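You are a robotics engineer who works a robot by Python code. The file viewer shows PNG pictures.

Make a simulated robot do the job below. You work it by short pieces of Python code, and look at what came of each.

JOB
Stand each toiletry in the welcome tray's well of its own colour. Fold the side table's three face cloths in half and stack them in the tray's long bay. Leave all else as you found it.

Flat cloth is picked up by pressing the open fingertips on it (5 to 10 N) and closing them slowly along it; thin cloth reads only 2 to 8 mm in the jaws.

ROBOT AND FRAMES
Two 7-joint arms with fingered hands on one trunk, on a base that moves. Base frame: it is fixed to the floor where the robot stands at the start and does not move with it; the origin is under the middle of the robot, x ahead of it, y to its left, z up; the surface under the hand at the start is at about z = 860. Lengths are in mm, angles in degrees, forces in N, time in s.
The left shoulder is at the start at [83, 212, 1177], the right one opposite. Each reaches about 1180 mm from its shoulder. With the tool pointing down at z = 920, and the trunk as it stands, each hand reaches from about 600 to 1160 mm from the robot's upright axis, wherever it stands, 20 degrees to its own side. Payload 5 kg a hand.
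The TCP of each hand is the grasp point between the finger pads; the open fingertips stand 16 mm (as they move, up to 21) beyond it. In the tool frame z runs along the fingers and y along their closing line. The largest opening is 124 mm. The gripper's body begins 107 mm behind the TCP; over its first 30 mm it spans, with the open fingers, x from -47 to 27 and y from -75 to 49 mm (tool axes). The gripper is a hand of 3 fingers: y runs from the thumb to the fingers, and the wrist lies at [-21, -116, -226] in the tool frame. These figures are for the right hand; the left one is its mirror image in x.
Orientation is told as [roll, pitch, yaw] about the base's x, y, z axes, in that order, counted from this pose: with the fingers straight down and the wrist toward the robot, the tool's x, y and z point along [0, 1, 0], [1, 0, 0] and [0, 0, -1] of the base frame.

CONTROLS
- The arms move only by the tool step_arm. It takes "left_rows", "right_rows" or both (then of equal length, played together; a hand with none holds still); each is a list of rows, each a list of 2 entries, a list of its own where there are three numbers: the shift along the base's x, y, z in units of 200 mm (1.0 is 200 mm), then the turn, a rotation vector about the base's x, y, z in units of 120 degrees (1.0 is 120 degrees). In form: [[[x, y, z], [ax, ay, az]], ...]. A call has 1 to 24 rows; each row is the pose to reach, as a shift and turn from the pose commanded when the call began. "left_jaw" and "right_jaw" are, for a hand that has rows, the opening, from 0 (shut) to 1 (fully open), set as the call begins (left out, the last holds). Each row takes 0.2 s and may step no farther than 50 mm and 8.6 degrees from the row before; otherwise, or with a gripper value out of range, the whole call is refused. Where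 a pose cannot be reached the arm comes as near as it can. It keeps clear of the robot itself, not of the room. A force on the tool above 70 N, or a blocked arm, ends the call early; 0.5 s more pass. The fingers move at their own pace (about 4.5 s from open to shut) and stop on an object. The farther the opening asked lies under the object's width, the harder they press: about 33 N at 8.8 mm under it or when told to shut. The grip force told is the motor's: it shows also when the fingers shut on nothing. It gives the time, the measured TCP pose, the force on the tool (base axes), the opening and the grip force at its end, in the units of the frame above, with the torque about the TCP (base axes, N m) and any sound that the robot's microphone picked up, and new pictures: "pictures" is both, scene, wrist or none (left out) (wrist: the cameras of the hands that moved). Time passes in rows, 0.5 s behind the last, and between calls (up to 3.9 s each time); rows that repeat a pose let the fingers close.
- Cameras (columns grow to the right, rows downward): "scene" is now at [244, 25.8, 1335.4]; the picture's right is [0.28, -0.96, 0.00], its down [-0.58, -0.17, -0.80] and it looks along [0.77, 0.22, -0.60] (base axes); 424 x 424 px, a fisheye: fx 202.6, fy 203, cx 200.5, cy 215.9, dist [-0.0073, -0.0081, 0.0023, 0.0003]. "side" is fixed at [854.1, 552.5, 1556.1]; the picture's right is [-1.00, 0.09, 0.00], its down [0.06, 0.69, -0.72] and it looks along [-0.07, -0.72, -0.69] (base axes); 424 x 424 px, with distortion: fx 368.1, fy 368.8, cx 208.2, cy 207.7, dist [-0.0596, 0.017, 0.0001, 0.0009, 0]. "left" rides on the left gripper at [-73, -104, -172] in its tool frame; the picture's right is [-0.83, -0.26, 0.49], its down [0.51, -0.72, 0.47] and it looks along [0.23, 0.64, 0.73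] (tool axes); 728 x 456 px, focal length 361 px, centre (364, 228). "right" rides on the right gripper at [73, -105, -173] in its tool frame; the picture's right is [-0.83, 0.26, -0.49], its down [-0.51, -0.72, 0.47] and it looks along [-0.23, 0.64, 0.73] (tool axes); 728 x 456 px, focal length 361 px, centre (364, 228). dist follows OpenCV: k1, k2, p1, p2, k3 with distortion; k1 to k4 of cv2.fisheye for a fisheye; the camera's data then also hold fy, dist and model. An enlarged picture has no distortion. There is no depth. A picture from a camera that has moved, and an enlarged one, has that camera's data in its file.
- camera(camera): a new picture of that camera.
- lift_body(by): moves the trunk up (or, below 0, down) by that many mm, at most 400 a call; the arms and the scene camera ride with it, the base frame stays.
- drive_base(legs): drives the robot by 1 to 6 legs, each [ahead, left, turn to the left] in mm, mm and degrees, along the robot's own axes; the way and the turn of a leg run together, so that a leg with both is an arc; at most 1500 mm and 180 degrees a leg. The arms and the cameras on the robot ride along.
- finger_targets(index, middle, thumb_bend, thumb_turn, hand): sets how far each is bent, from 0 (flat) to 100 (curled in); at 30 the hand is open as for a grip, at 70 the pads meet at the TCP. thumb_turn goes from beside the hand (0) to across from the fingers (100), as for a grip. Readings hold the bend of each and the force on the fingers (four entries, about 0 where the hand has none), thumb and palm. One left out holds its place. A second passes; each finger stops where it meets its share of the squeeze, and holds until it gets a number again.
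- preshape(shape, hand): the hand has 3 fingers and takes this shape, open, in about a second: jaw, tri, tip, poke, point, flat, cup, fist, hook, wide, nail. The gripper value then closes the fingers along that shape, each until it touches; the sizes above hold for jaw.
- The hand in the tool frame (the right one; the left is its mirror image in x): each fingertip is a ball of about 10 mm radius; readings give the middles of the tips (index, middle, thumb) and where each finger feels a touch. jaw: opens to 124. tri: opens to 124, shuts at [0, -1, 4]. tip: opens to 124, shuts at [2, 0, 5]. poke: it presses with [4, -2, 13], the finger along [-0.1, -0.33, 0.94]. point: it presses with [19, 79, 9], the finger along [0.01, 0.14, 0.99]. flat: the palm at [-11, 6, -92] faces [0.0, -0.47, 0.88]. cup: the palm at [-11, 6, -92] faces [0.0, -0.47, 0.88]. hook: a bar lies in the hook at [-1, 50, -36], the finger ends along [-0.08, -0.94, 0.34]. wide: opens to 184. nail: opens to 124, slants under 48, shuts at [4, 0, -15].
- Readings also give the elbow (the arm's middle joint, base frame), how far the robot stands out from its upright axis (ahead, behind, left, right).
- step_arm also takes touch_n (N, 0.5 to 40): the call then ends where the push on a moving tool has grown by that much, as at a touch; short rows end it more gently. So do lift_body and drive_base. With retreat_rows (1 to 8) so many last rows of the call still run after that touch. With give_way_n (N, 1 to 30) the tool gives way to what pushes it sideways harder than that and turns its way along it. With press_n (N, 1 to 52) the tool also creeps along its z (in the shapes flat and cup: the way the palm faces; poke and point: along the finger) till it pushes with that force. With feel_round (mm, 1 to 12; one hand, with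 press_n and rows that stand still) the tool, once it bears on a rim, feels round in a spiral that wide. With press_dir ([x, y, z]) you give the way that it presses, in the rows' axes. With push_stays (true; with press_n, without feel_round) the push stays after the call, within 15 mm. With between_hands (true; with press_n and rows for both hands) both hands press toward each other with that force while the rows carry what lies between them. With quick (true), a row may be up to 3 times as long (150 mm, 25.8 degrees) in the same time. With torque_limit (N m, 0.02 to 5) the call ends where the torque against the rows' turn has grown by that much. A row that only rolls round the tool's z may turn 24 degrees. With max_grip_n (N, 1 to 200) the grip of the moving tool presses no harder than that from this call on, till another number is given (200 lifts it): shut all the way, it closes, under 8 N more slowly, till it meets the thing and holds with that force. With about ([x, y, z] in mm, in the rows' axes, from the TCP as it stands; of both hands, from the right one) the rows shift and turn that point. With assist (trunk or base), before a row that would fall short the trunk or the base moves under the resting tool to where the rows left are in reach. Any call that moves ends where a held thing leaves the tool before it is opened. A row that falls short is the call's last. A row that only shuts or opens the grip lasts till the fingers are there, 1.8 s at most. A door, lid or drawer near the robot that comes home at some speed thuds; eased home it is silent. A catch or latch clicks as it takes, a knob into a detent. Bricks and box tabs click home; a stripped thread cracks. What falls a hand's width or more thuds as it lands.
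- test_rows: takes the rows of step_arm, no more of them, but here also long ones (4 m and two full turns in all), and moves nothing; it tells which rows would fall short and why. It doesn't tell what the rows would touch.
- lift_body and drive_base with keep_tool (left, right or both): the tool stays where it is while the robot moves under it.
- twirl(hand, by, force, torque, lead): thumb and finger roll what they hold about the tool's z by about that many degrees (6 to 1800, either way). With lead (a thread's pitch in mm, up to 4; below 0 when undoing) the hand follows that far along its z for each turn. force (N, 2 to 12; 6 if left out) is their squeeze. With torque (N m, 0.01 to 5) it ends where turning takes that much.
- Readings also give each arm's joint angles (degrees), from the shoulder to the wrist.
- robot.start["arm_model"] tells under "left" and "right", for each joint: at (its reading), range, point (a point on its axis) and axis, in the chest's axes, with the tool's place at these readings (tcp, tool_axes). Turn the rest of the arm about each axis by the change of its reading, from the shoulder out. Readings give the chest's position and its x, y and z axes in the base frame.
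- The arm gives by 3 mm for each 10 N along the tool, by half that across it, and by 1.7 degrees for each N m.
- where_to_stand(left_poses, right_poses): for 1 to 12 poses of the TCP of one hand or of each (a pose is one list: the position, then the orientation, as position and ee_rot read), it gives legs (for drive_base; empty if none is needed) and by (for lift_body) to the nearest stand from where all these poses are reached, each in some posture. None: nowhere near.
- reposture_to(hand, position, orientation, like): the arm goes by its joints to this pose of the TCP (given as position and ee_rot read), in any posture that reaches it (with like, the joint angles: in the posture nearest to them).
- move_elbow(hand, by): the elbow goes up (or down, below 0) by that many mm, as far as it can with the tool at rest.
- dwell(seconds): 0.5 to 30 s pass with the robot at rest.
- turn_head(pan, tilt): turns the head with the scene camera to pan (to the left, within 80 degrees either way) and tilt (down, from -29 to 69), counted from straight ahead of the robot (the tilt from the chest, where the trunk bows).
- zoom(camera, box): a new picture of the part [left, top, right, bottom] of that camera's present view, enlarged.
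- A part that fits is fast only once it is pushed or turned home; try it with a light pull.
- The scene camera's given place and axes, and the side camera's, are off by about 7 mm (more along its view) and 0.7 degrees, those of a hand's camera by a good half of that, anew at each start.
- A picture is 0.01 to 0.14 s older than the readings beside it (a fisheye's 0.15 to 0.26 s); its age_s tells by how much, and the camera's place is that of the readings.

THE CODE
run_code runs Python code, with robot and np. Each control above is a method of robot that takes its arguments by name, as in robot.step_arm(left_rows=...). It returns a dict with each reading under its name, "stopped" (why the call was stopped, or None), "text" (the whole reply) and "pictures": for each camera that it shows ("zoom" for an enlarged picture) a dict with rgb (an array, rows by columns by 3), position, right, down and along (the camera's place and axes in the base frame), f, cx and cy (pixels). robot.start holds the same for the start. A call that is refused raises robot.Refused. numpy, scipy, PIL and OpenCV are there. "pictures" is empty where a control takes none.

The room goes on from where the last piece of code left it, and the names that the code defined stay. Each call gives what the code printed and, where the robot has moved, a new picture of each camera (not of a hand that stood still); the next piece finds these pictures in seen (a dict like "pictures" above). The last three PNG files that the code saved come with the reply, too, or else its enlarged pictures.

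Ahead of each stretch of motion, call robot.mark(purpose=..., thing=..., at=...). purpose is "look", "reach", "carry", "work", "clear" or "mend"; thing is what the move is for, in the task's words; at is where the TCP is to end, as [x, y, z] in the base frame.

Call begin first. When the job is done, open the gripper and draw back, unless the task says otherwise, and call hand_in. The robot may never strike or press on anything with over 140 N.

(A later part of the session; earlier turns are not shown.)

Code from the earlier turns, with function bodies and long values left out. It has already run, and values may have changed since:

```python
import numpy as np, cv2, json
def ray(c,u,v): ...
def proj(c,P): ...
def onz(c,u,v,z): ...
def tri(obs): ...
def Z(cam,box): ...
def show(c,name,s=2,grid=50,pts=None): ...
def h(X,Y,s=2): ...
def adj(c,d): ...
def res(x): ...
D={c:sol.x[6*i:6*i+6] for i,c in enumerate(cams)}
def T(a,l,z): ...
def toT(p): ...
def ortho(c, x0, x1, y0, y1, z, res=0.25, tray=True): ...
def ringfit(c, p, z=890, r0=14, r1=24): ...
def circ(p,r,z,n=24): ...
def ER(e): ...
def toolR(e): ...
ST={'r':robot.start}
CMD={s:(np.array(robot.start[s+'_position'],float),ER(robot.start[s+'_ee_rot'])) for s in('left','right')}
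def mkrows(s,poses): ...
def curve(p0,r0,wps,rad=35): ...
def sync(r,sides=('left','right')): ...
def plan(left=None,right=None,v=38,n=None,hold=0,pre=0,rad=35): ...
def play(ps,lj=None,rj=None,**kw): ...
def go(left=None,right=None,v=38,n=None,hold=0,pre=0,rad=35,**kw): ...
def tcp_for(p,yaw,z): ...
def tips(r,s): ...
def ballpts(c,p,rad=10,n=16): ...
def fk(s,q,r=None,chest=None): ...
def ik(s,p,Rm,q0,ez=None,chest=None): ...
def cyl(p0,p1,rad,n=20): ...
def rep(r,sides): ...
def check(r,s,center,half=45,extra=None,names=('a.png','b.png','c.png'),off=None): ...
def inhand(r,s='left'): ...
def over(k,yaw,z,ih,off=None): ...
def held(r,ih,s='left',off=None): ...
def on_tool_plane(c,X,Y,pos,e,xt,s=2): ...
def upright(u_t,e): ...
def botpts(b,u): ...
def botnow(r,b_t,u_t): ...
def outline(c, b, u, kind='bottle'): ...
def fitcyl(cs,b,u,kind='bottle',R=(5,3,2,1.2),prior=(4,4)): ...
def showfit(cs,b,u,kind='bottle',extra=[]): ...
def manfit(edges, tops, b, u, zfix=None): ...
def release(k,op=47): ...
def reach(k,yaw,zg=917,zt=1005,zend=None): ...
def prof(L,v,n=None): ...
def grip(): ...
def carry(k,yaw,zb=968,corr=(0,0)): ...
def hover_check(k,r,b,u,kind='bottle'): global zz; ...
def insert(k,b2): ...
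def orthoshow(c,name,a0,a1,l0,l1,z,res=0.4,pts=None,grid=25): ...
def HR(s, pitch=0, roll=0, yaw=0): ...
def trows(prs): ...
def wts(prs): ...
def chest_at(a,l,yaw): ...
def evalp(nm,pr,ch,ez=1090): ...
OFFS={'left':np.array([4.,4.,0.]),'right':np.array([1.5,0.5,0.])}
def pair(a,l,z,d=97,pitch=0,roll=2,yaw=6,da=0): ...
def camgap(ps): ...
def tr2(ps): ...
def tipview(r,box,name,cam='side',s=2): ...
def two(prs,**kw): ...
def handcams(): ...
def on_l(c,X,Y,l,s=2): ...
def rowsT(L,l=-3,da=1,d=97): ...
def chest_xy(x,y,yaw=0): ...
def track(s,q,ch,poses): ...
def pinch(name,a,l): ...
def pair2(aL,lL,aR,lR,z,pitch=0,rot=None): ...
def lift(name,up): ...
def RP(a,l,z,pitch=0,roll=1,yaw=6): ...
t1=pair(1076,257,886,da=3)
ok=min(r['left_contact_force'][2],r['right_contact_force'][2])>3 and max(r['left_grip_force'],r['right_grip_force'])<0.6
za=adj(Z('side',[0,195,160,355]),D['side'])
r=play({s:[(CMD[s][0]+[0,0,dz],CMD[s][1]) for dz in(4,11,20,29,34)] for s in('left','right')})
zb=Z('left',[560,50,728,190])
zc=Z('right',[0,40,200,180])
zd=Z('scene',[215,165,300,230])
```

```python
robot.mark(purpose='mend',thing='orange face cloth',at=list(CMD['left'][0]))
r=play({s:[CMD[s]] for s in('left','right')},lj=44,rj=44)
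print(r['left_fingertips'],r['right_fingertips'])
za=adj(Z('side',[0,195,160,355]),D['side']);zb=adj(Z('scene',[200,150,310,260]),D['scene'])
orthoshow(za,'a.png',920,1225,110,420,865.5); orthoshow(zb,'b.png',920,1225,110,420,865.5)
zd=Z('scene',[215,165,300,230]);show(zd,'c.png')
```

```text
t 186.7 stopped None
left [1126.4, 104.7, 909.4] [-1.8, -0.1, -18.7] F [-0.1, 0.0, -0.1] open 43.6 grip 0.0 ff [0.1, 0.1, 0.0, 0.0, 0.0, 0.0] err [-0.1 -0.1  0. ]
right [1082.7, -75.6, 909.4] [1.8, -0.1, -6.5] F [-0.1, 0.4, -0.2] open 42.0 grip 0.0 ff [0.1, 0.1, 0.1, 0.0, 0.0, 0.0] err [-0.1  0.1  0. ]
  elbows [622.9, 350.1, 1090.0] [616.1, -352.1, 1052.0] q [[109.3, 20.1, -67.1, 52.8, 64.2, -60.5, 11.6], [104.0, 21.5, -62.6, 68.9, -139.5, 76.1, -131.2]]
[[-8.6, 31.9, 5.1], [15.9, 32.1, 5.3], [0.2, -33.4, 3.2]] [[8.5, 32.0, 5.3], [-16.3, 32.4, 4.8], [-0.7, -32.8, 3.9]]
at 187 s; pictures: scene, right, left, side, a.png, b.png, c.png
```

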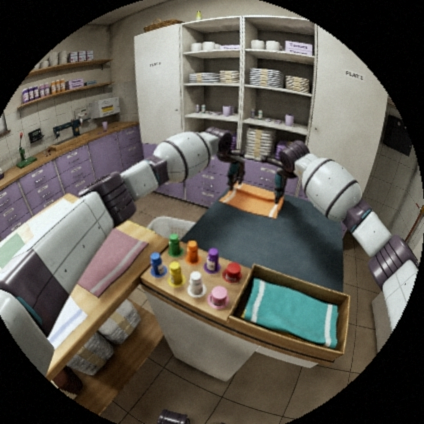

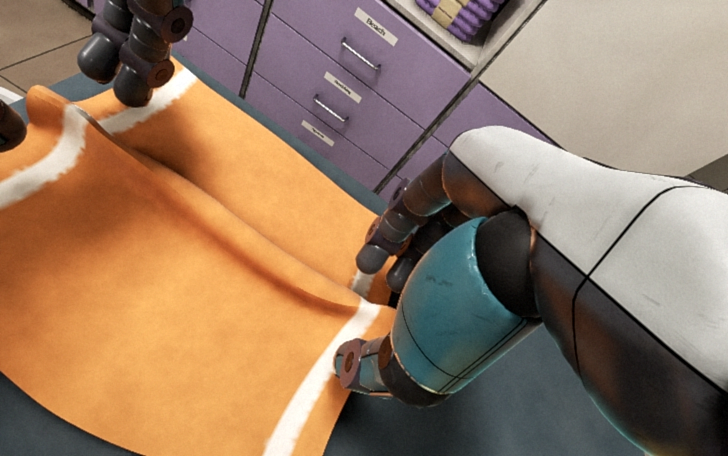

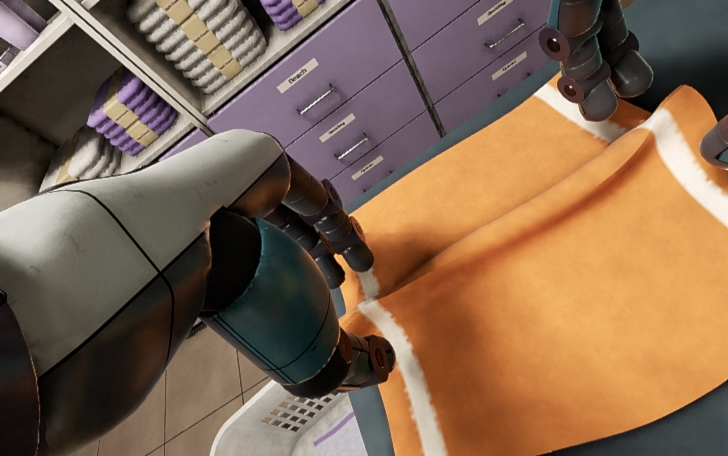

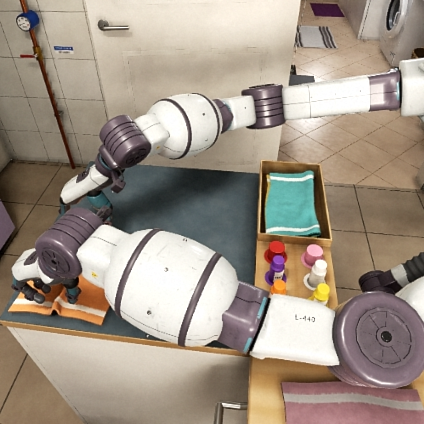

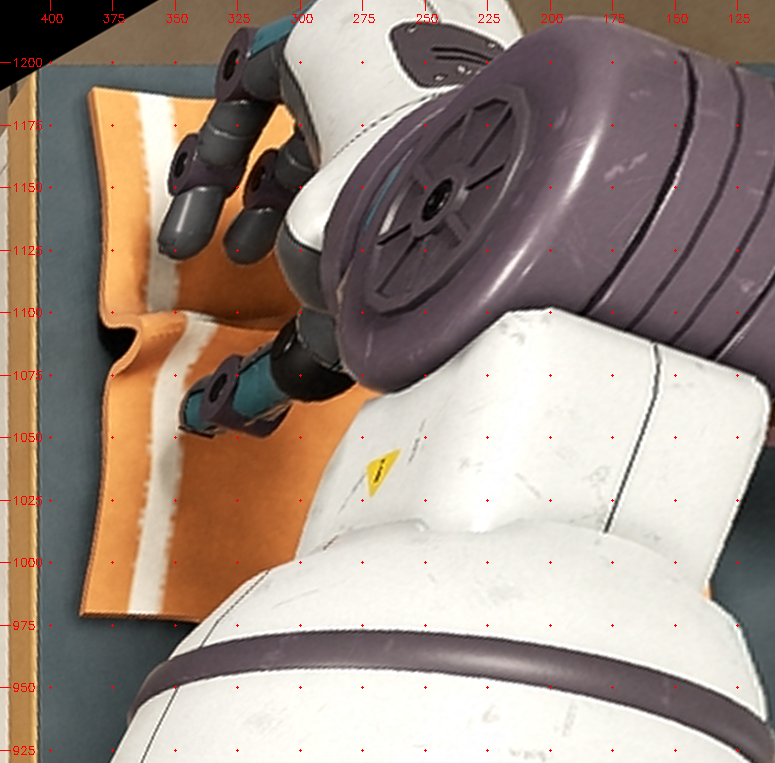

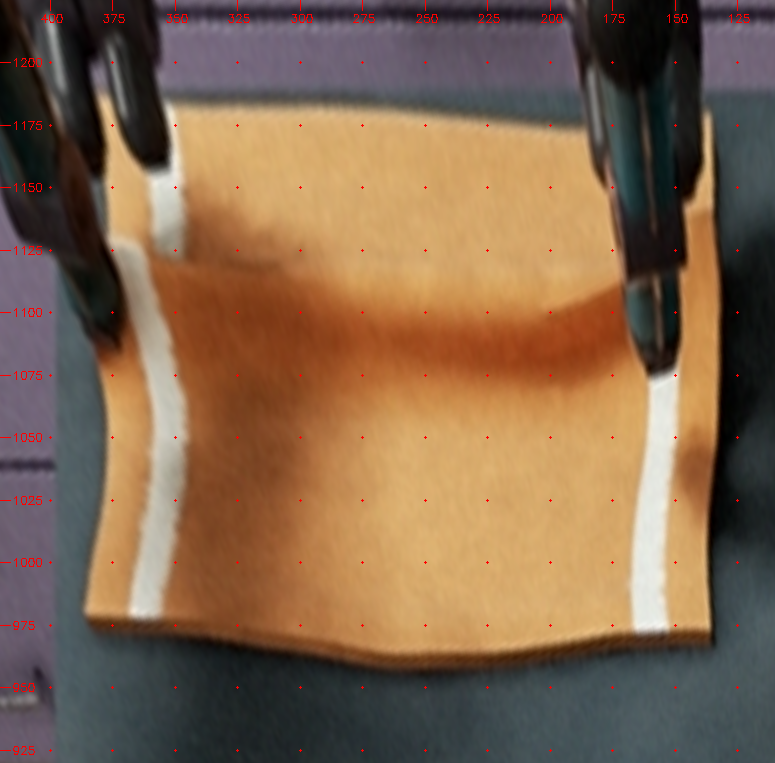

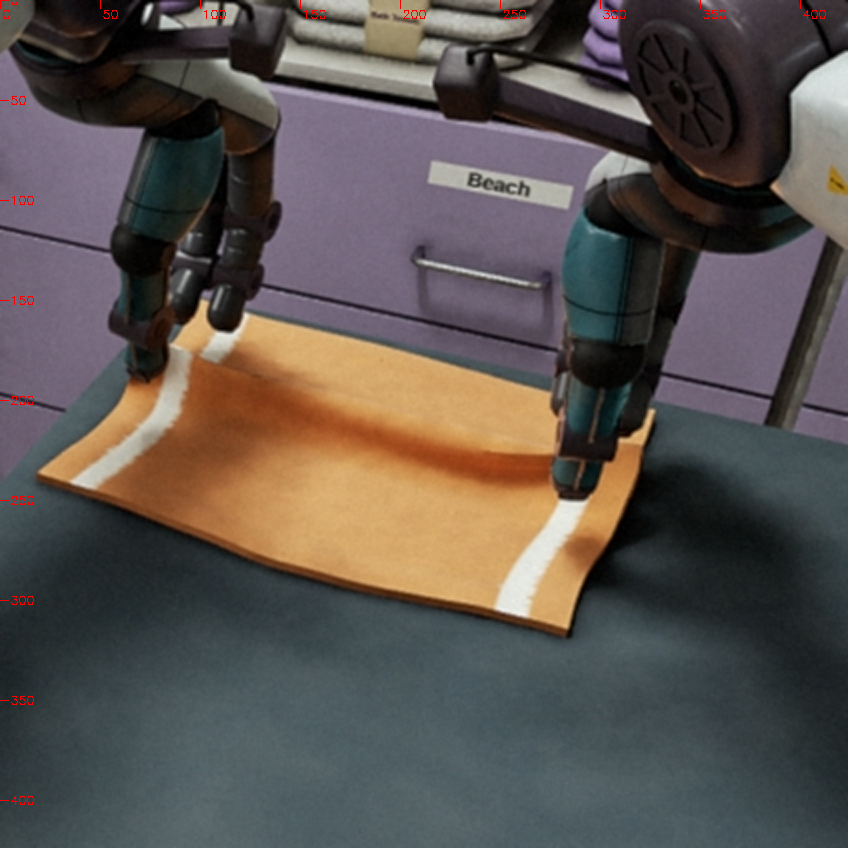

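```python
g1=pair(1084.5,257,900,da=2.5,d=96); g2=pair(1084.5,257,886,da=2.5,d=96)
r=play(two([dict(g1,rad=6),g2],n=5),lj=35,rj=35)
r=play({s:[CMD[s]]*6 for s in('left','right')},press_n=6,max_grip_n=18)
print(r['left_moment'],r['right_moment'])
ok=min(r['left_contact_force'][2],r['right_contact_force'][2])>3 and max(r['left_grip_force'],r['right_grip_force'])<0.6
if ok:
    r=play({s:[CMD[s]]*8 for s in('left','right')},lj=0,rj=0,press_n=6,max_grip_n=18)
    print(r['left_fingertips'],r['right_fingertips'],[toT(np.array(r[s+'_position'])+OFFS[s]).round(1) for s in('left','right')])
za=adj(Z('side',[0,195,160,355]),D['side']);zb=adj(Z('scene',[200,150,310,260]),D['scene'])
orthoshow(za,'a.png',920,1225,110,420,865.5); orthoshow(zb,'b.png',920,1225,110,420,865.5)
```

```text
t 188.1 stopped None
left [1134.0, 102.6, 885.4] [-1.8, -0.1, -18.7] F [0.0, -0.1, 0.2] open 34.9 grip 0.1 ff [0.0, 0.0, 0.0, 0.0, 0.0, 0.1] err [ 0.1  0.2 -0.6]
right [1091.3, -76.5, 889.5] [1.8, -0.1, -6.5] F [0.1, 0.3, 0.1] open 34.4 grip 0.2 ff [0.0, 0.0, 0.1, 0.1, 0.1, 0.0] err [0.3 0.4 0. ]
  elbows [625.0, 336.7, 1079.8] [617.0, -345.8, 1045.8] q [[108.2, 18.5, -66.9, 49.7, 63.9, -58.6, 10.0], [103.4, 20.8, -63.2, 66.5, -139.9, 73.9, -131.8]]
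t 189.8 stopped None
left [1133.5, 102.9, 879.1] [-1.7, -0.3, -18.7] F [1.3, 0.5, 5.9] open 36.2 grip 0.0 ff [0.0, 0.1, 0.0, 0.0, 0.1, 0.0] err [0. 0. 0.]
right [1091.0, -76.6, 882.6] [1.8, -0.4, -6.6] F [1.2, 0.4, 5.9] open 33.4 grip 0.0 ff [0.1, 0.0, 0.0, 0.1, 0.0, 0.1] err [0. 0. 0.]
  elbows [624.0, 336.9, 1076.0] [615.0, -346.1, 1043.1] q [[107.6, 18.5, -66.8, 49.5, 63.5, -58.0, 9.9], [102.9, 20.8, -63.5, 66.4, -140.3, 73.1, -131.4]]
[0.04, -0.02, 0.04] [-0.09, -0.12, -0.03]
t 193.4 stopped None
left [1132.7, 100.4, 878.8] [-1.9, -0.3, -18.8] F [-1.3, -1.8, 5.7] open 5.0 grip 17.8 ff [0.1, 0.1, 0.0, 0.1, 0.1, 0.1] err [0. 0. 0.]
right [1090.6, -76.8, 881.3] [2.0, -0.6, -6.6] F [-0.4, 0.0, 5.9] open 7.6 grip 17.9 ff [0.0, 0.0, 0.0, 0.1, 0.1, 0.0] err [0. 0. 0.]
  elbows [623.9, 336.2, 1076.1] [615.0, -346.9, 1042.2] q [[107.6, 18.4, -66.7, 49.5, 63.6, -58.0, 9.8], [102.8, 20.9, -63.5, 66.6, -140.5, 72.8, -131.1]]
[[-7.1, 5.6, 4.9], [16.1, 13.4, 2.8], [1.0, -14.0, 3.2]] [[9.6, 11.1, 5.7], [-15.5, 17.1, 3.6], [0.5, -8.9, 3.7]] [array([1086.2,  350.8,  878.8]), array([1081.6,  161. ,  877.8])]
at 193 s; pictures: scene, right, left, side, a.png, b.png
```

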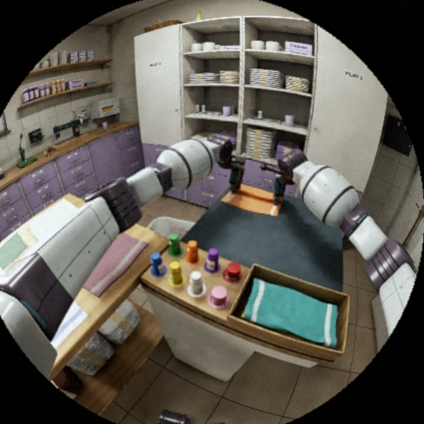

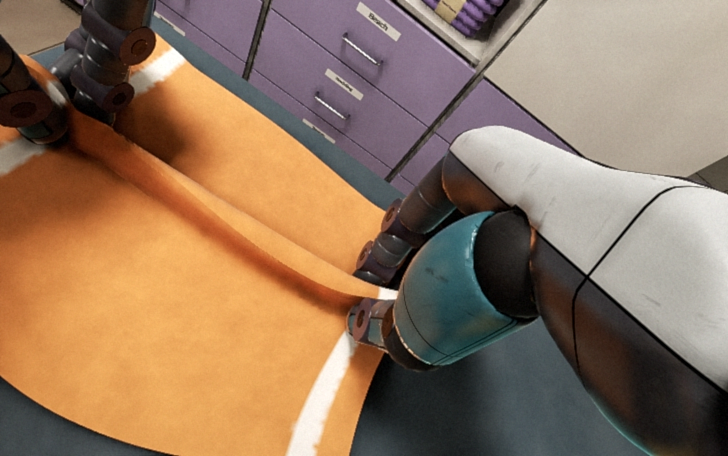

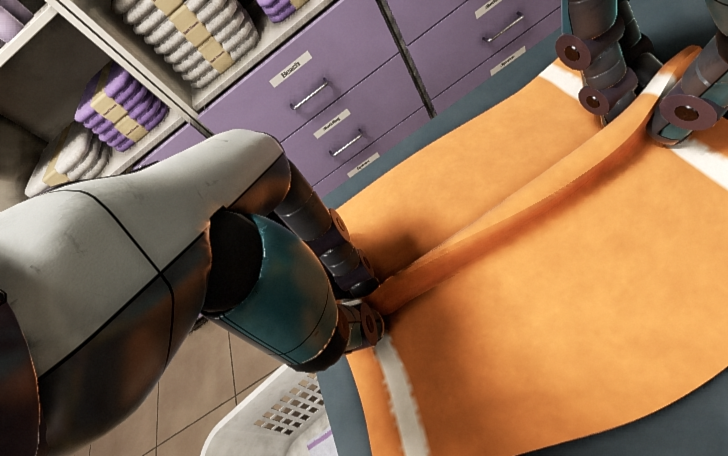

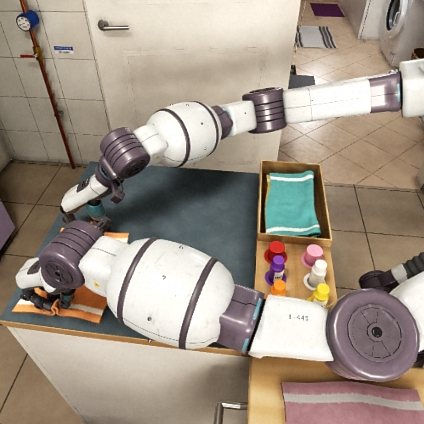

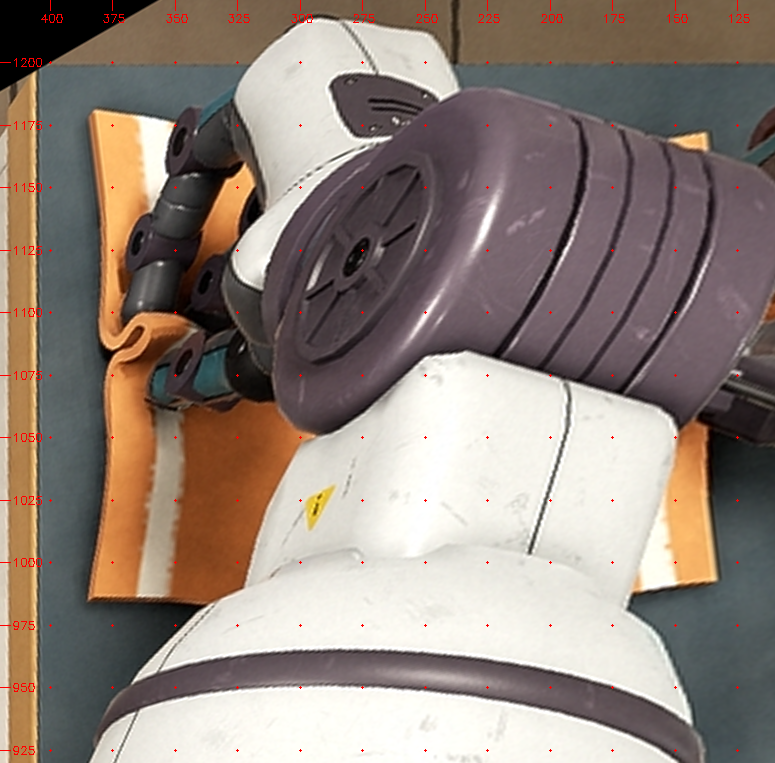

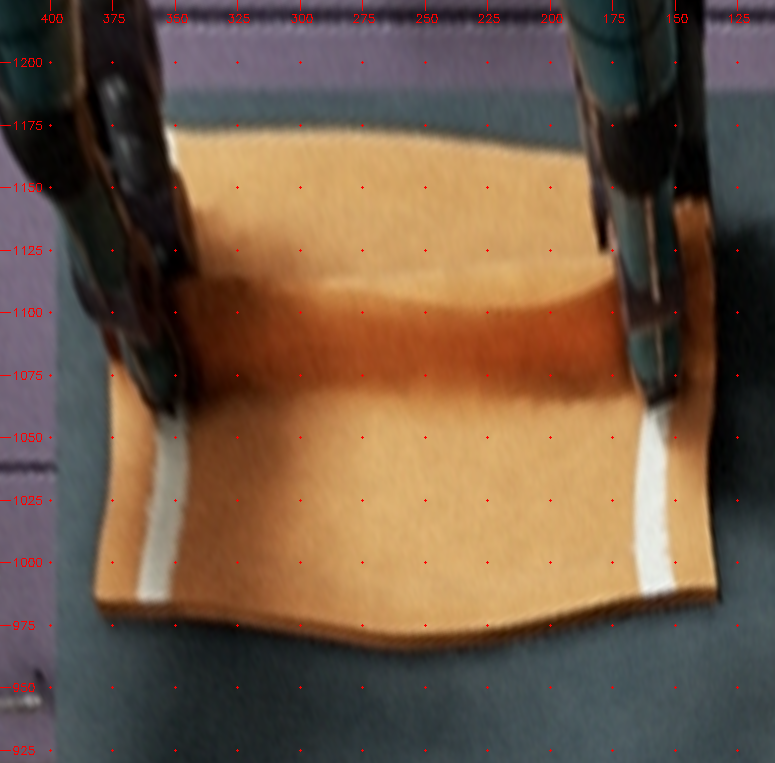

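```python
up=pair(1000,46,1046,d=95.5,pitch=5,da=1)
robot.mark(purpose='work',thing='fold the orange face cloth',at=list(up['left'][0]))
cv={s:curve(*CMD[s],[(CMD[s][0]+[0,0,150],CMD[s][1],45),up[s]]) for s in up}
w=np.array([4,8,13,18,22,26,28,30,30,30,30,28,24,18,12,6,2.]);us=np.cumsum(w)/w.sum()
ps={s:[cv[s][0](u) for u in us] for s in up}
print([round(float(np.linalg.norm(a[0]+OFFS['left']-b[0]-OFFS['right']))) for a,b in zip(ps['left'],ps['right'])],camgap(ps))
t=tr2(ps); assert t.startswith('every'),t
r=play(ps); sync(r); print(r['left_fingertips'],r['right_fingertips'])
za=tipview(r,[50,110,190,250],'a.png'); zb=tipview(r,[255,140,355,240],'b.png','scene')
```

```text
[190, 190, 190, 190, 190, 190, 190, 190, 190, 190, 191, 191, 191, 191, 191, 191, 191] 68.0
t 197.3 stopped None
left [1004.4, -83.7, 1041.7] [-1.4, -5.1, -18.5] F [-0.1, -0.2, 0.1] open 0.2 grip 17.8 ff [0.0, 0.0, 0.0, 0.0, 0.0, 0.0] err [ 0.7  1.4 -4.3]
right [964.6, -263.4, 1044.3] [1.3, -4.8, -6.7] F [0.1, 0.5, -0.3] open 7.4 grip 18.3 ff [0.0, 0.0, 0.0, 0.0, 0.1, 0.1] err [ 0.7  0.7 -5.2]
  elbows [635.1, 328.0, 1130.0] [515.0, -538.0, 1090.0] q [[114.6, 17.5, -68.8, 79.6, 53.7, -73.9, 40.5], [104.3, 47.1, -54.9, 97.4, -130.6, 84.3, -132.8]]
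[[-8.4, 6.5, 6.5], [14.5, 10.3, 2.7], [2.5, -13.6, 3.1]] [[9.6, 11.1, 5.7], [-15.5, 17.1, 3.6], [0.5, -8.9, 3.7]]
at 198 s; pictures: scene, right, left, side, a.png, b.png
```

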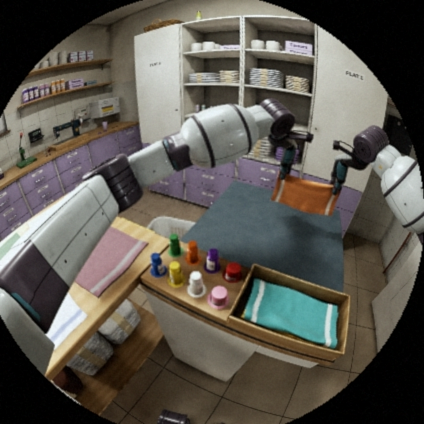

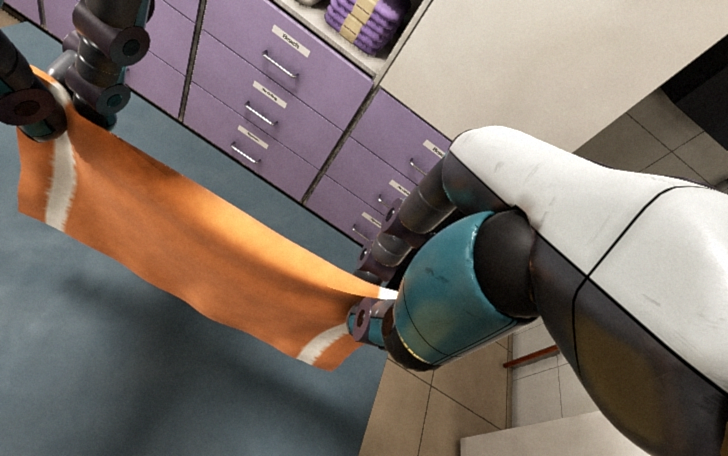

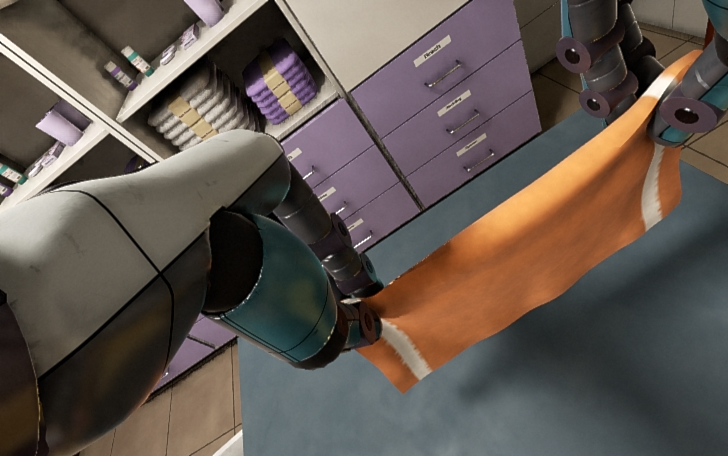

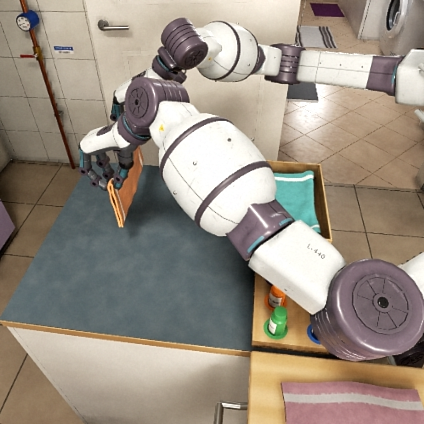

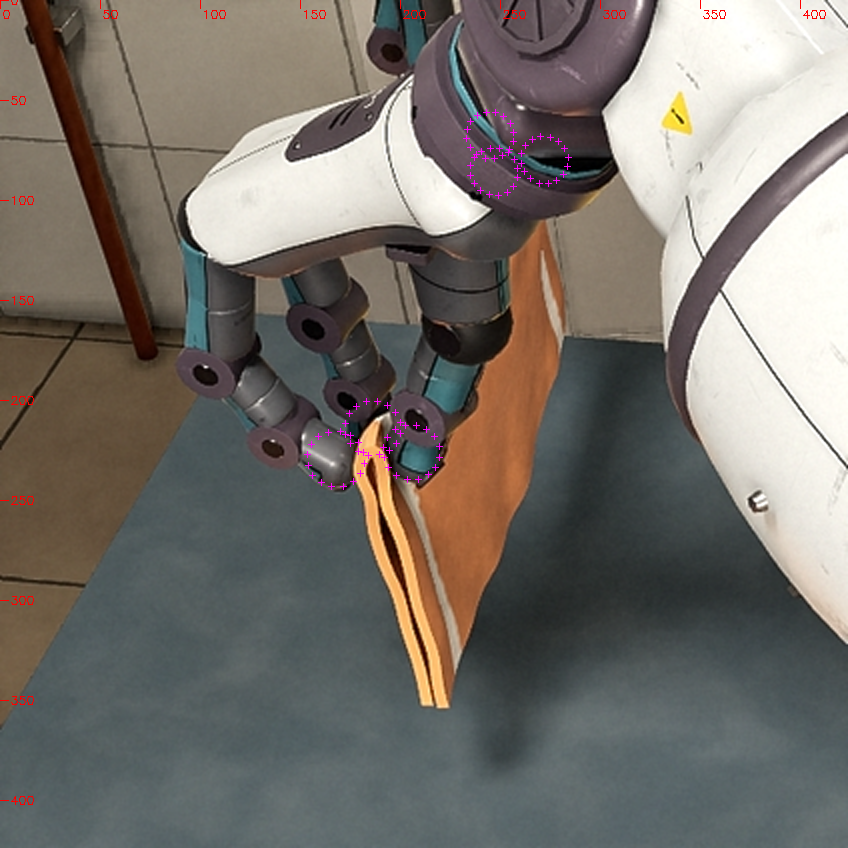

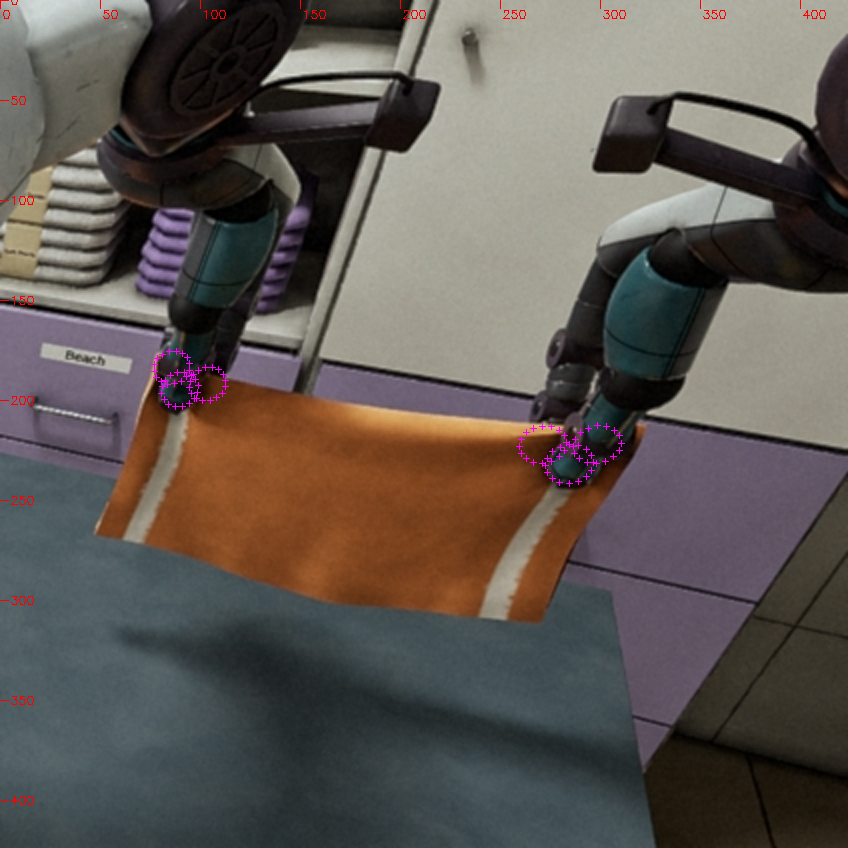

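```python
cL,cR=handcams()
for nm,o in[('near L',[(za,*h(443,706)),(zb,*h(96,533)),(cL,403,392),(cR,19,211)]),('near R',[(zb,*h(542,622)),(cL,680,204),(cR,333,370)])]:
    p,e=tri(o);print(nm,toT(p).round(1),np.round(e,1))
print([toT(np.array(r[s+'_position'])+OFFS[s]).round(1) for s in('left','right')])
robot.mark(purpose='carry',thing='orange face cloth',at=list(pair(556,-3,920)['left'][0]))
r=robot.drive_base(legs=[[-255,0,0]]); ST['r']=r; sync(r); print(r['robot x, y, heading'],r['stopped'],[toT(np.array(r[s+'_position'])+OFFS[s]).round(1) for s in('left','right')])
assert not r['stopped']
ps=two([dict(pair(646,-3,1044,pitch=14,da=2,d=95.5),rad=22),pair(646,-3,1008,pitch=17,da=2,d=95.5)],n=10)
lay=[pair(610,-3,985,pitch=17,d=96),pair(575,-3,955,pitch=22,d=96),pair(552,-3,918,pitch=28,d=96)]
t=tr2({s:ps[s]+[p[s] for p in lay] for s in ps}); print(camgap(ps),t); assert t.startswith('every')
r=play(ps)
za=tipview(r,[235,125,345,235],'a.png'); zb=tipview(r,[215,170,345,300],'b.png','scene')
```

```text
near L [987.3 172.9 929.5] [0.4 0.5 2.9 3.2]
near R [1003.8  -74.9  931.2] [2.6 4.7 2.5]
[array([1001.4,  143.1, 1041.7]), array([ 999.5,  -48.7, 1040.8])]
[-165.4, 0.5, 0.2] None [array([ 748.3,   83.7, 1042.9]), array([ 746.3, -108. , 1042.6])]
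68.0 right hand would fall short: row 13 (row 13: joint 5 at its end (1 is at the shoulder); short by 19.0 mm and 3.0 degrees; another posture of the arm reaches the last pose; with assist the robot looks for a place from which the rows are in reach)
left fingertips at the last pose, as now bent (base frame): [[561.0, -44.0, 914.0], [572.0, -23.0, 920.0], [548.0, -29.0, 908.0]]
right fingertips at the last pose, as now bent (base frame): [[531.0, -207.0, 921.0], [533.0, -232.0, 926.0], [512.0, -213.0, 914.0]]
Traceback (most recent call last):
  File "code70", line 11, in <module>
    t=tr2({s:ps[s]+[p[s] for p in lay] for s in ps}); print(camgap(ps),t); assert t.startswith('every')
                                                                                  ~~~~~~~~~~~~^^^^^^^^^
AssertionError
at 201 s; pictures: scene, right, left, side
```

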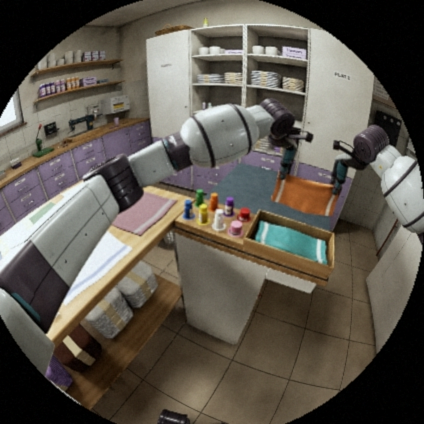

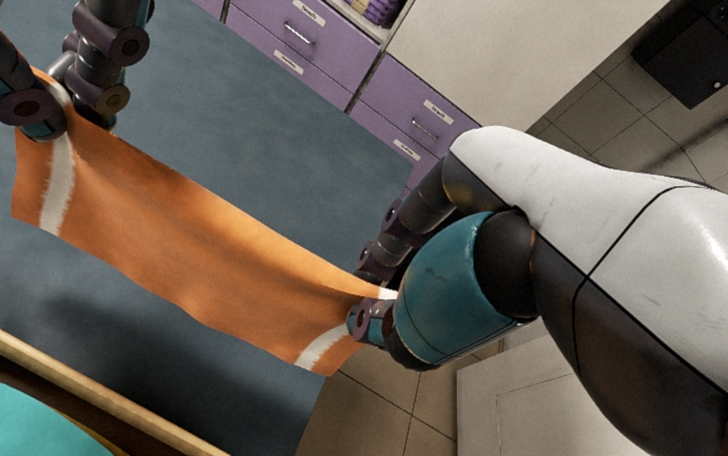

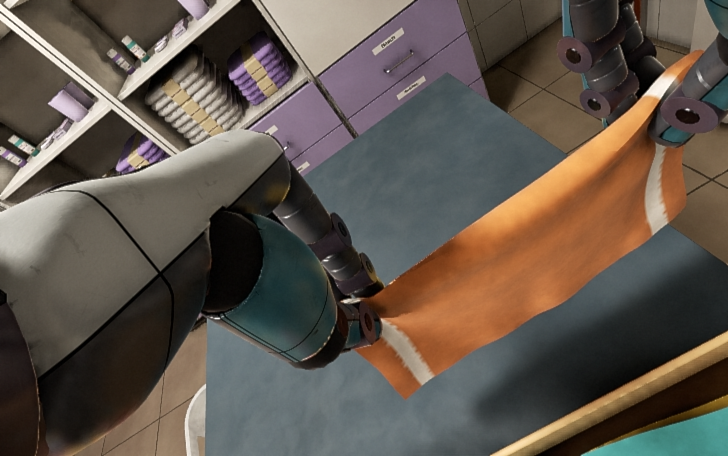

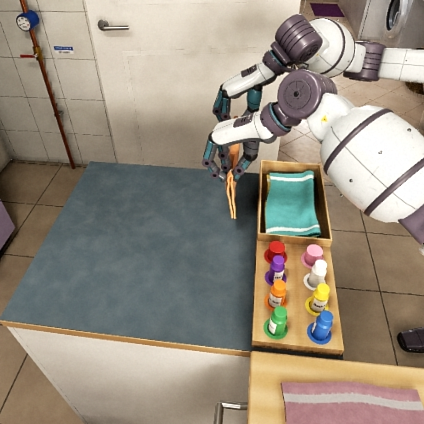

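```python
ps=two([dict(pair(646,-4,1044,pitch=14,da=2,d=95.5),rad=22),pair(646,-4,1010,pitch=17,da=2,d=95.5)],n=9)
for pf in(24,22,20,18):
    lay=[pair(610,-4,985,pitch=17,d=96),pair(575,-4,955,pitch=18,d=96),pair(550,-4,920,pitch=pf,d=96)]
    t=tr2({s:ps[s]+[p[s] for p in lay] for s in ps}); print(pf,t[:120])
    if t.startswith('every'): break
assert t.startswith('every')
r=play(ps)
za=tipview(r,[235,125,345,235],'a.png'); zb=tipview(r,[215,170,345,300],'b.png','scene')
```

```text
24 every row is in reach
left fingertips at the last pose, as now bent (base frame): [[559.0, -45.0, 916.0], [570.0, -24.0,
t 204.6 stopped None
left [649.3, -56.6, 1009.6] [-0.1, -17.1, -19.0] F [0.4, 0.4, 0.1] open 0.2 grip 17.8 ff [0.0, 0.0, 0.1, 0.0, 0.1, 0.0] err [ 1.   0.  -0.4]
right [608.1, -234.6, 1013.0] [0.3, -17.1, -6.4] F [0.1, 0.1, -0.1] open 7.0 grip 18.1 ff [0.0, 0.1, 0.0, 0.1, 0.0, 0.0] err [ 1.5  0.5 -0.5]
  elbows [333.0, 421.0, 1079.1] [193.0, -589.1, 1066.0] q [[107.2, 29.6, -70.3, 106.8, 37.7, -72.5, 55.3], [95.9, 55.7, -56.3, 121.2, -144.9, 82.7, -117.4]]
at 205 s; pictures: scene, right, left, side, a.png, b.png
```

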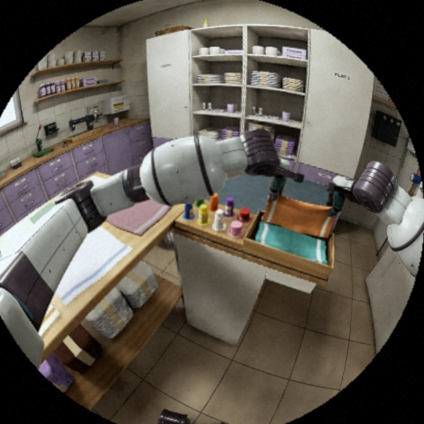

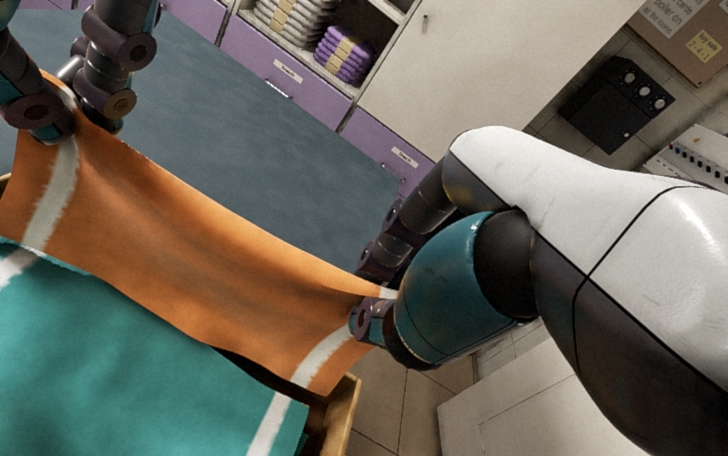

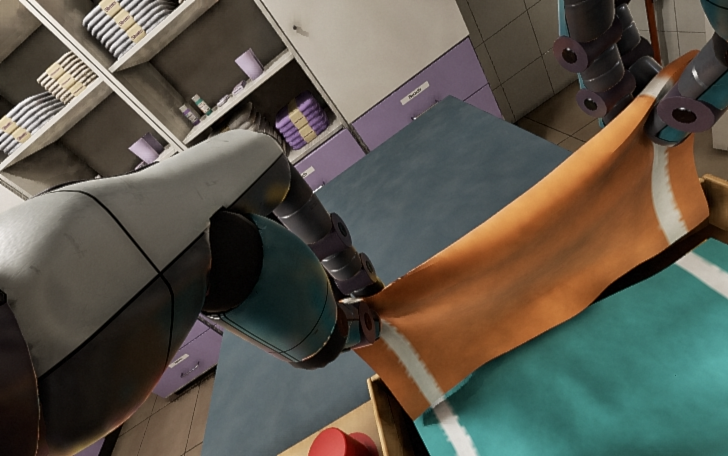

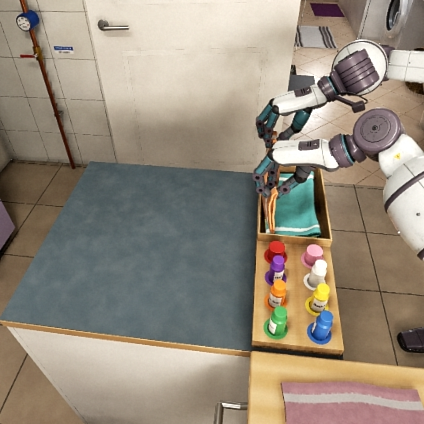

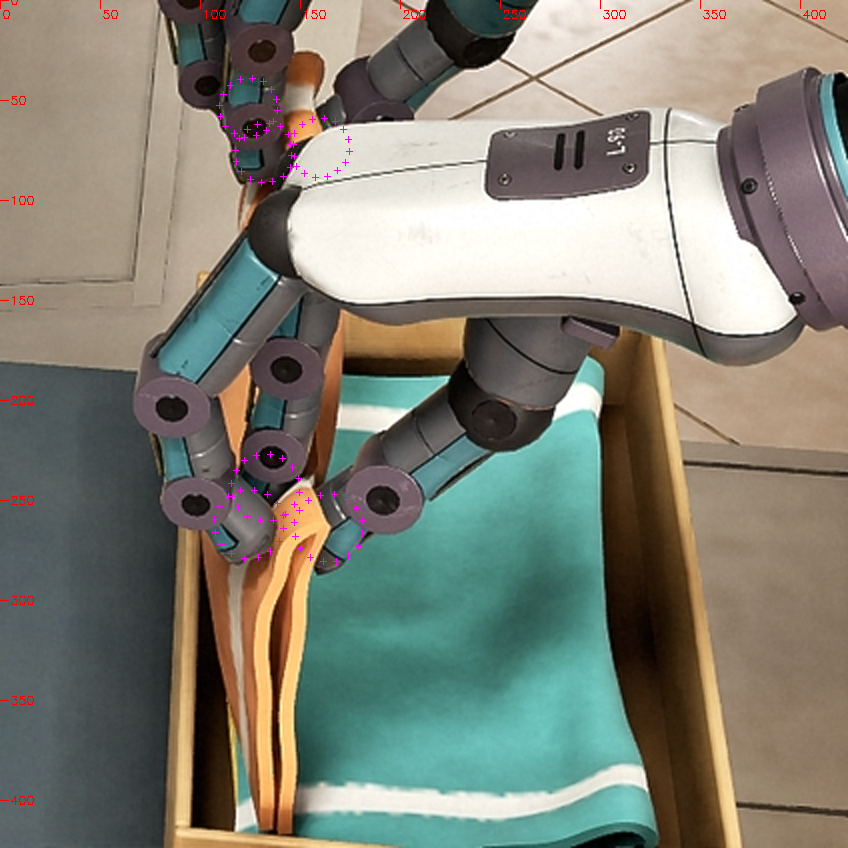

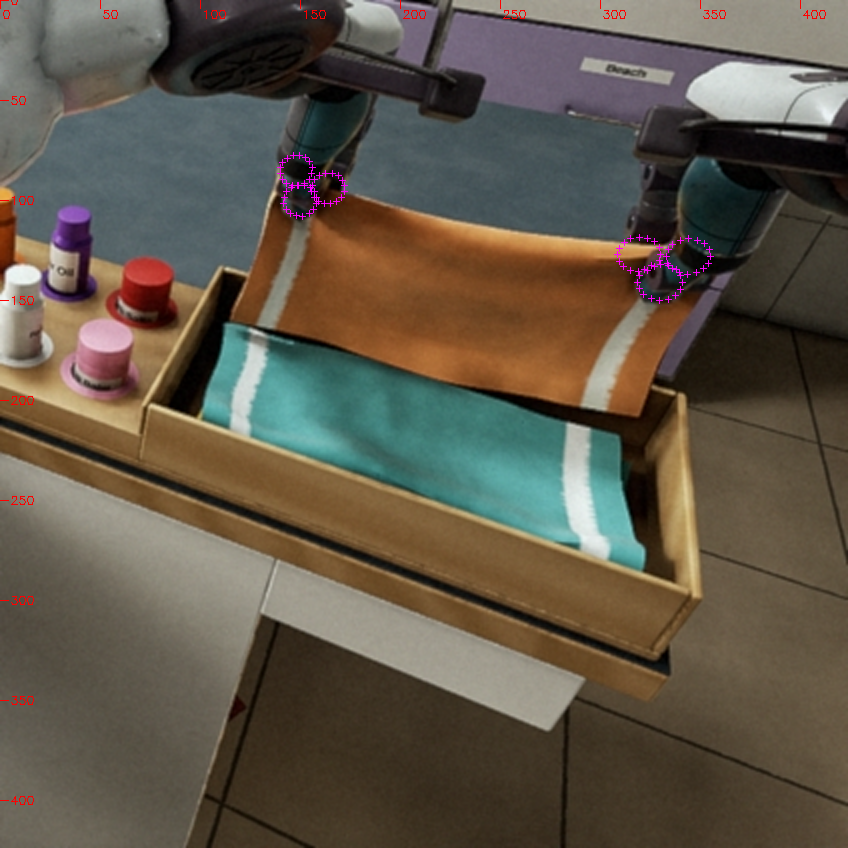

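```python
L=[(650,1006,16),(651,1001,15),(646,998,14),(637,995,14),(626,990,14),(613,983,15),(600,974,16),(587,963,18),(575,951,20),(564,939,22),(555,930,23),(551,925,24)]
ps=rowsT(L,l=-4,da=2.5,d=95.5); t=tr2(ps); print(t[:200]); assert t.startswith('every')
r=play(ps)
za=tipview(r,[245,140,355,250],'a.png'); zb=tipview(r,[215,180,345,310],'b.png','scene')
```

```text
every row is in reach
left fingertips at the last pose, as now bent (base frame): [[562.0, -46.0, 921.0], [573.0, -25.0, 926.0], [548.0, -30.0, 916.0]]
right fingertips at the last pose, as now bent (
t 207.7 stopped None
left [556.6, -35.1, 923.8] [0.6, -23.8, -19.1] F [0.7, 0.5, 0.6] open 0.2 grip 17.9 ff [0.0, 0.0, 0.1, 0.0, 0.0, 0.1] err [ 0.5  0.8 -1.2]
right [514.6, -213.7, 927.7] [-0.6, -24.1, -6.1] F [0.2, 0.4, -0.4] open 6.2 grip 17.9 ff [0.0, 0.0, 0.1, 0.0, 0.0, 0.0] err [ 1.2  0.5 -0.8]
  elbows [280.0, 472.9, 1012.0] [146.1, -620.9, 1074.0] q [[96.6, 36.9, -74.5, 123.4, 18.5, -72.7, 66.1], [95.4, 63.0, -74.6, 136.4, -164.1, 81.4, -98.7]]
at 208 s; pictures: scene, right, left, side, a.png, b.png
```

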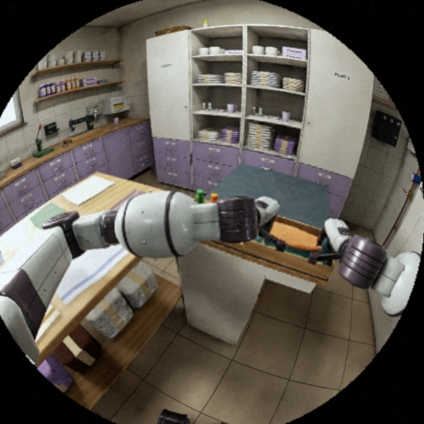

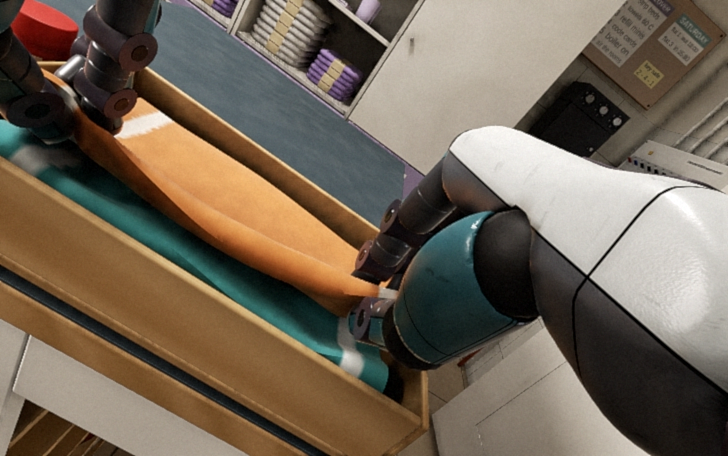

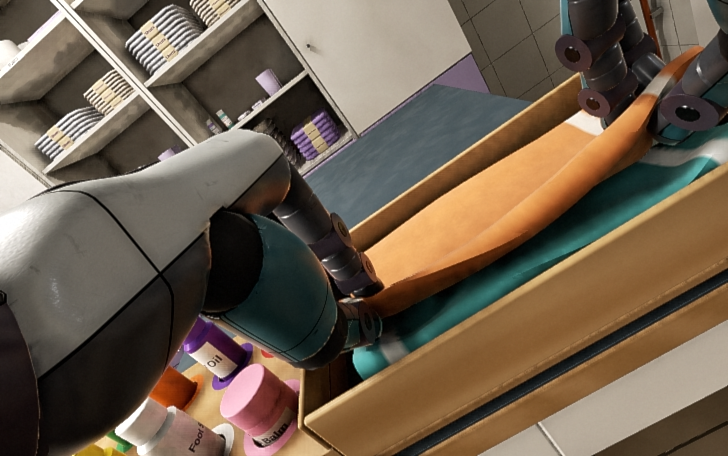

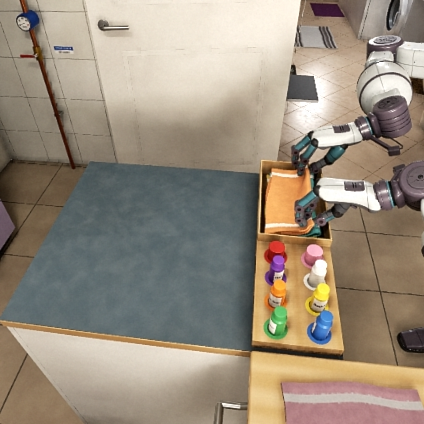

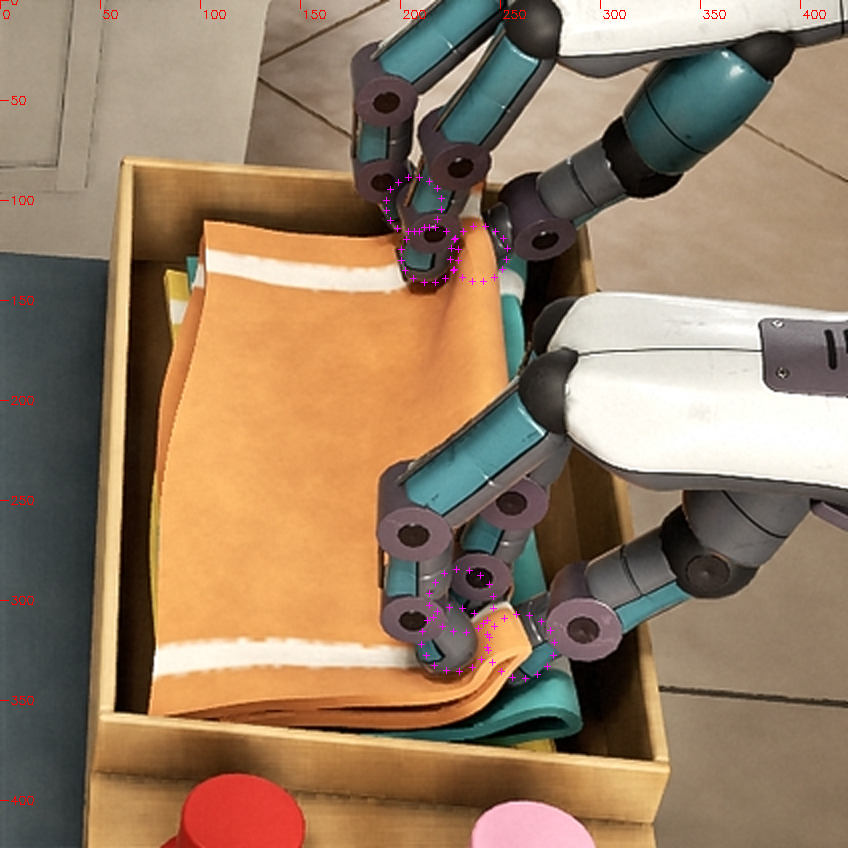

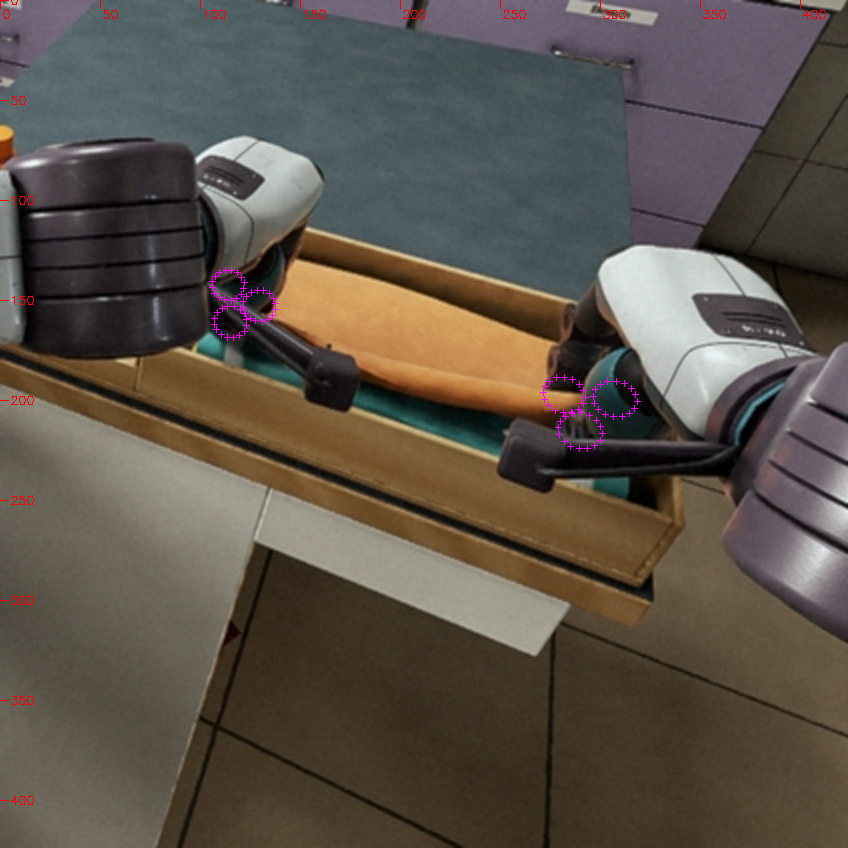

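```python
L=[(551,927,24),(550,929,24),(549,932,23),(546,938,22),(542,948,20),(539,963,17),(540,983,13),(545,1003,9),(551,1018,5),(555,1025,3)]
ps=rowsT(L,l=-4,da=2.5,d=95.5); t=tr2(ps); print(t[:200]); assert t.startswith('every')
robot.mark(purpose='clear',thing='orange face cloth',at=list(ps['left'][-1][0]))
r=play(ps,lj=30,rj=30)
za=adj(Z('side',[245,145,345,245]),D['side']);show(za,'a.png'); zb=adj(Z('scene',[220,195,340,315]),D['scene']);show(zb,'b.png')
```

```text
every row is in reach
left fingertips at the last pose, as now bent (base frame): [[565.0, -47.0, 1019.0], [577.0, -26.0, 1021.0], [550.0, -31.0, 1020.0]]
right fingertips at the last pose, as now ben
t 210.2 stopped None
left [561.3, -36.4, 1024.1] [-1.6, -3.1, -18.7] F [-0.1, -0.3, 0.4] open 29.8 grip 0.0 ff [0.1, 0.0, 0.0, 0.0, 0.0, 0.0] err [ 1.3  0.4 -0.9]
right [519.0, -215.7, 1027.4] [1.7, -3.1, -6.5] F [-0.1, 0.5, -0.3] open 31.4 grip 0.1 ff [0.0, 0.1, 0.0, 0.0, 0.0, 0.0] err [ 1.7 -0.6 -1.1]
  elbows [331.3, 433.9, 1102.1] [187.1, -605.0, 1126.0] q [[110.2, 31.3, -67.6, 112.8, 53.8, -85.5, 56.1], [108.4, 59.4, -64.3, 126.7, -124.5, 90.0, -111.6]]
at 210 s; pictures: scene, right, left, side, a.png, b.png
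```

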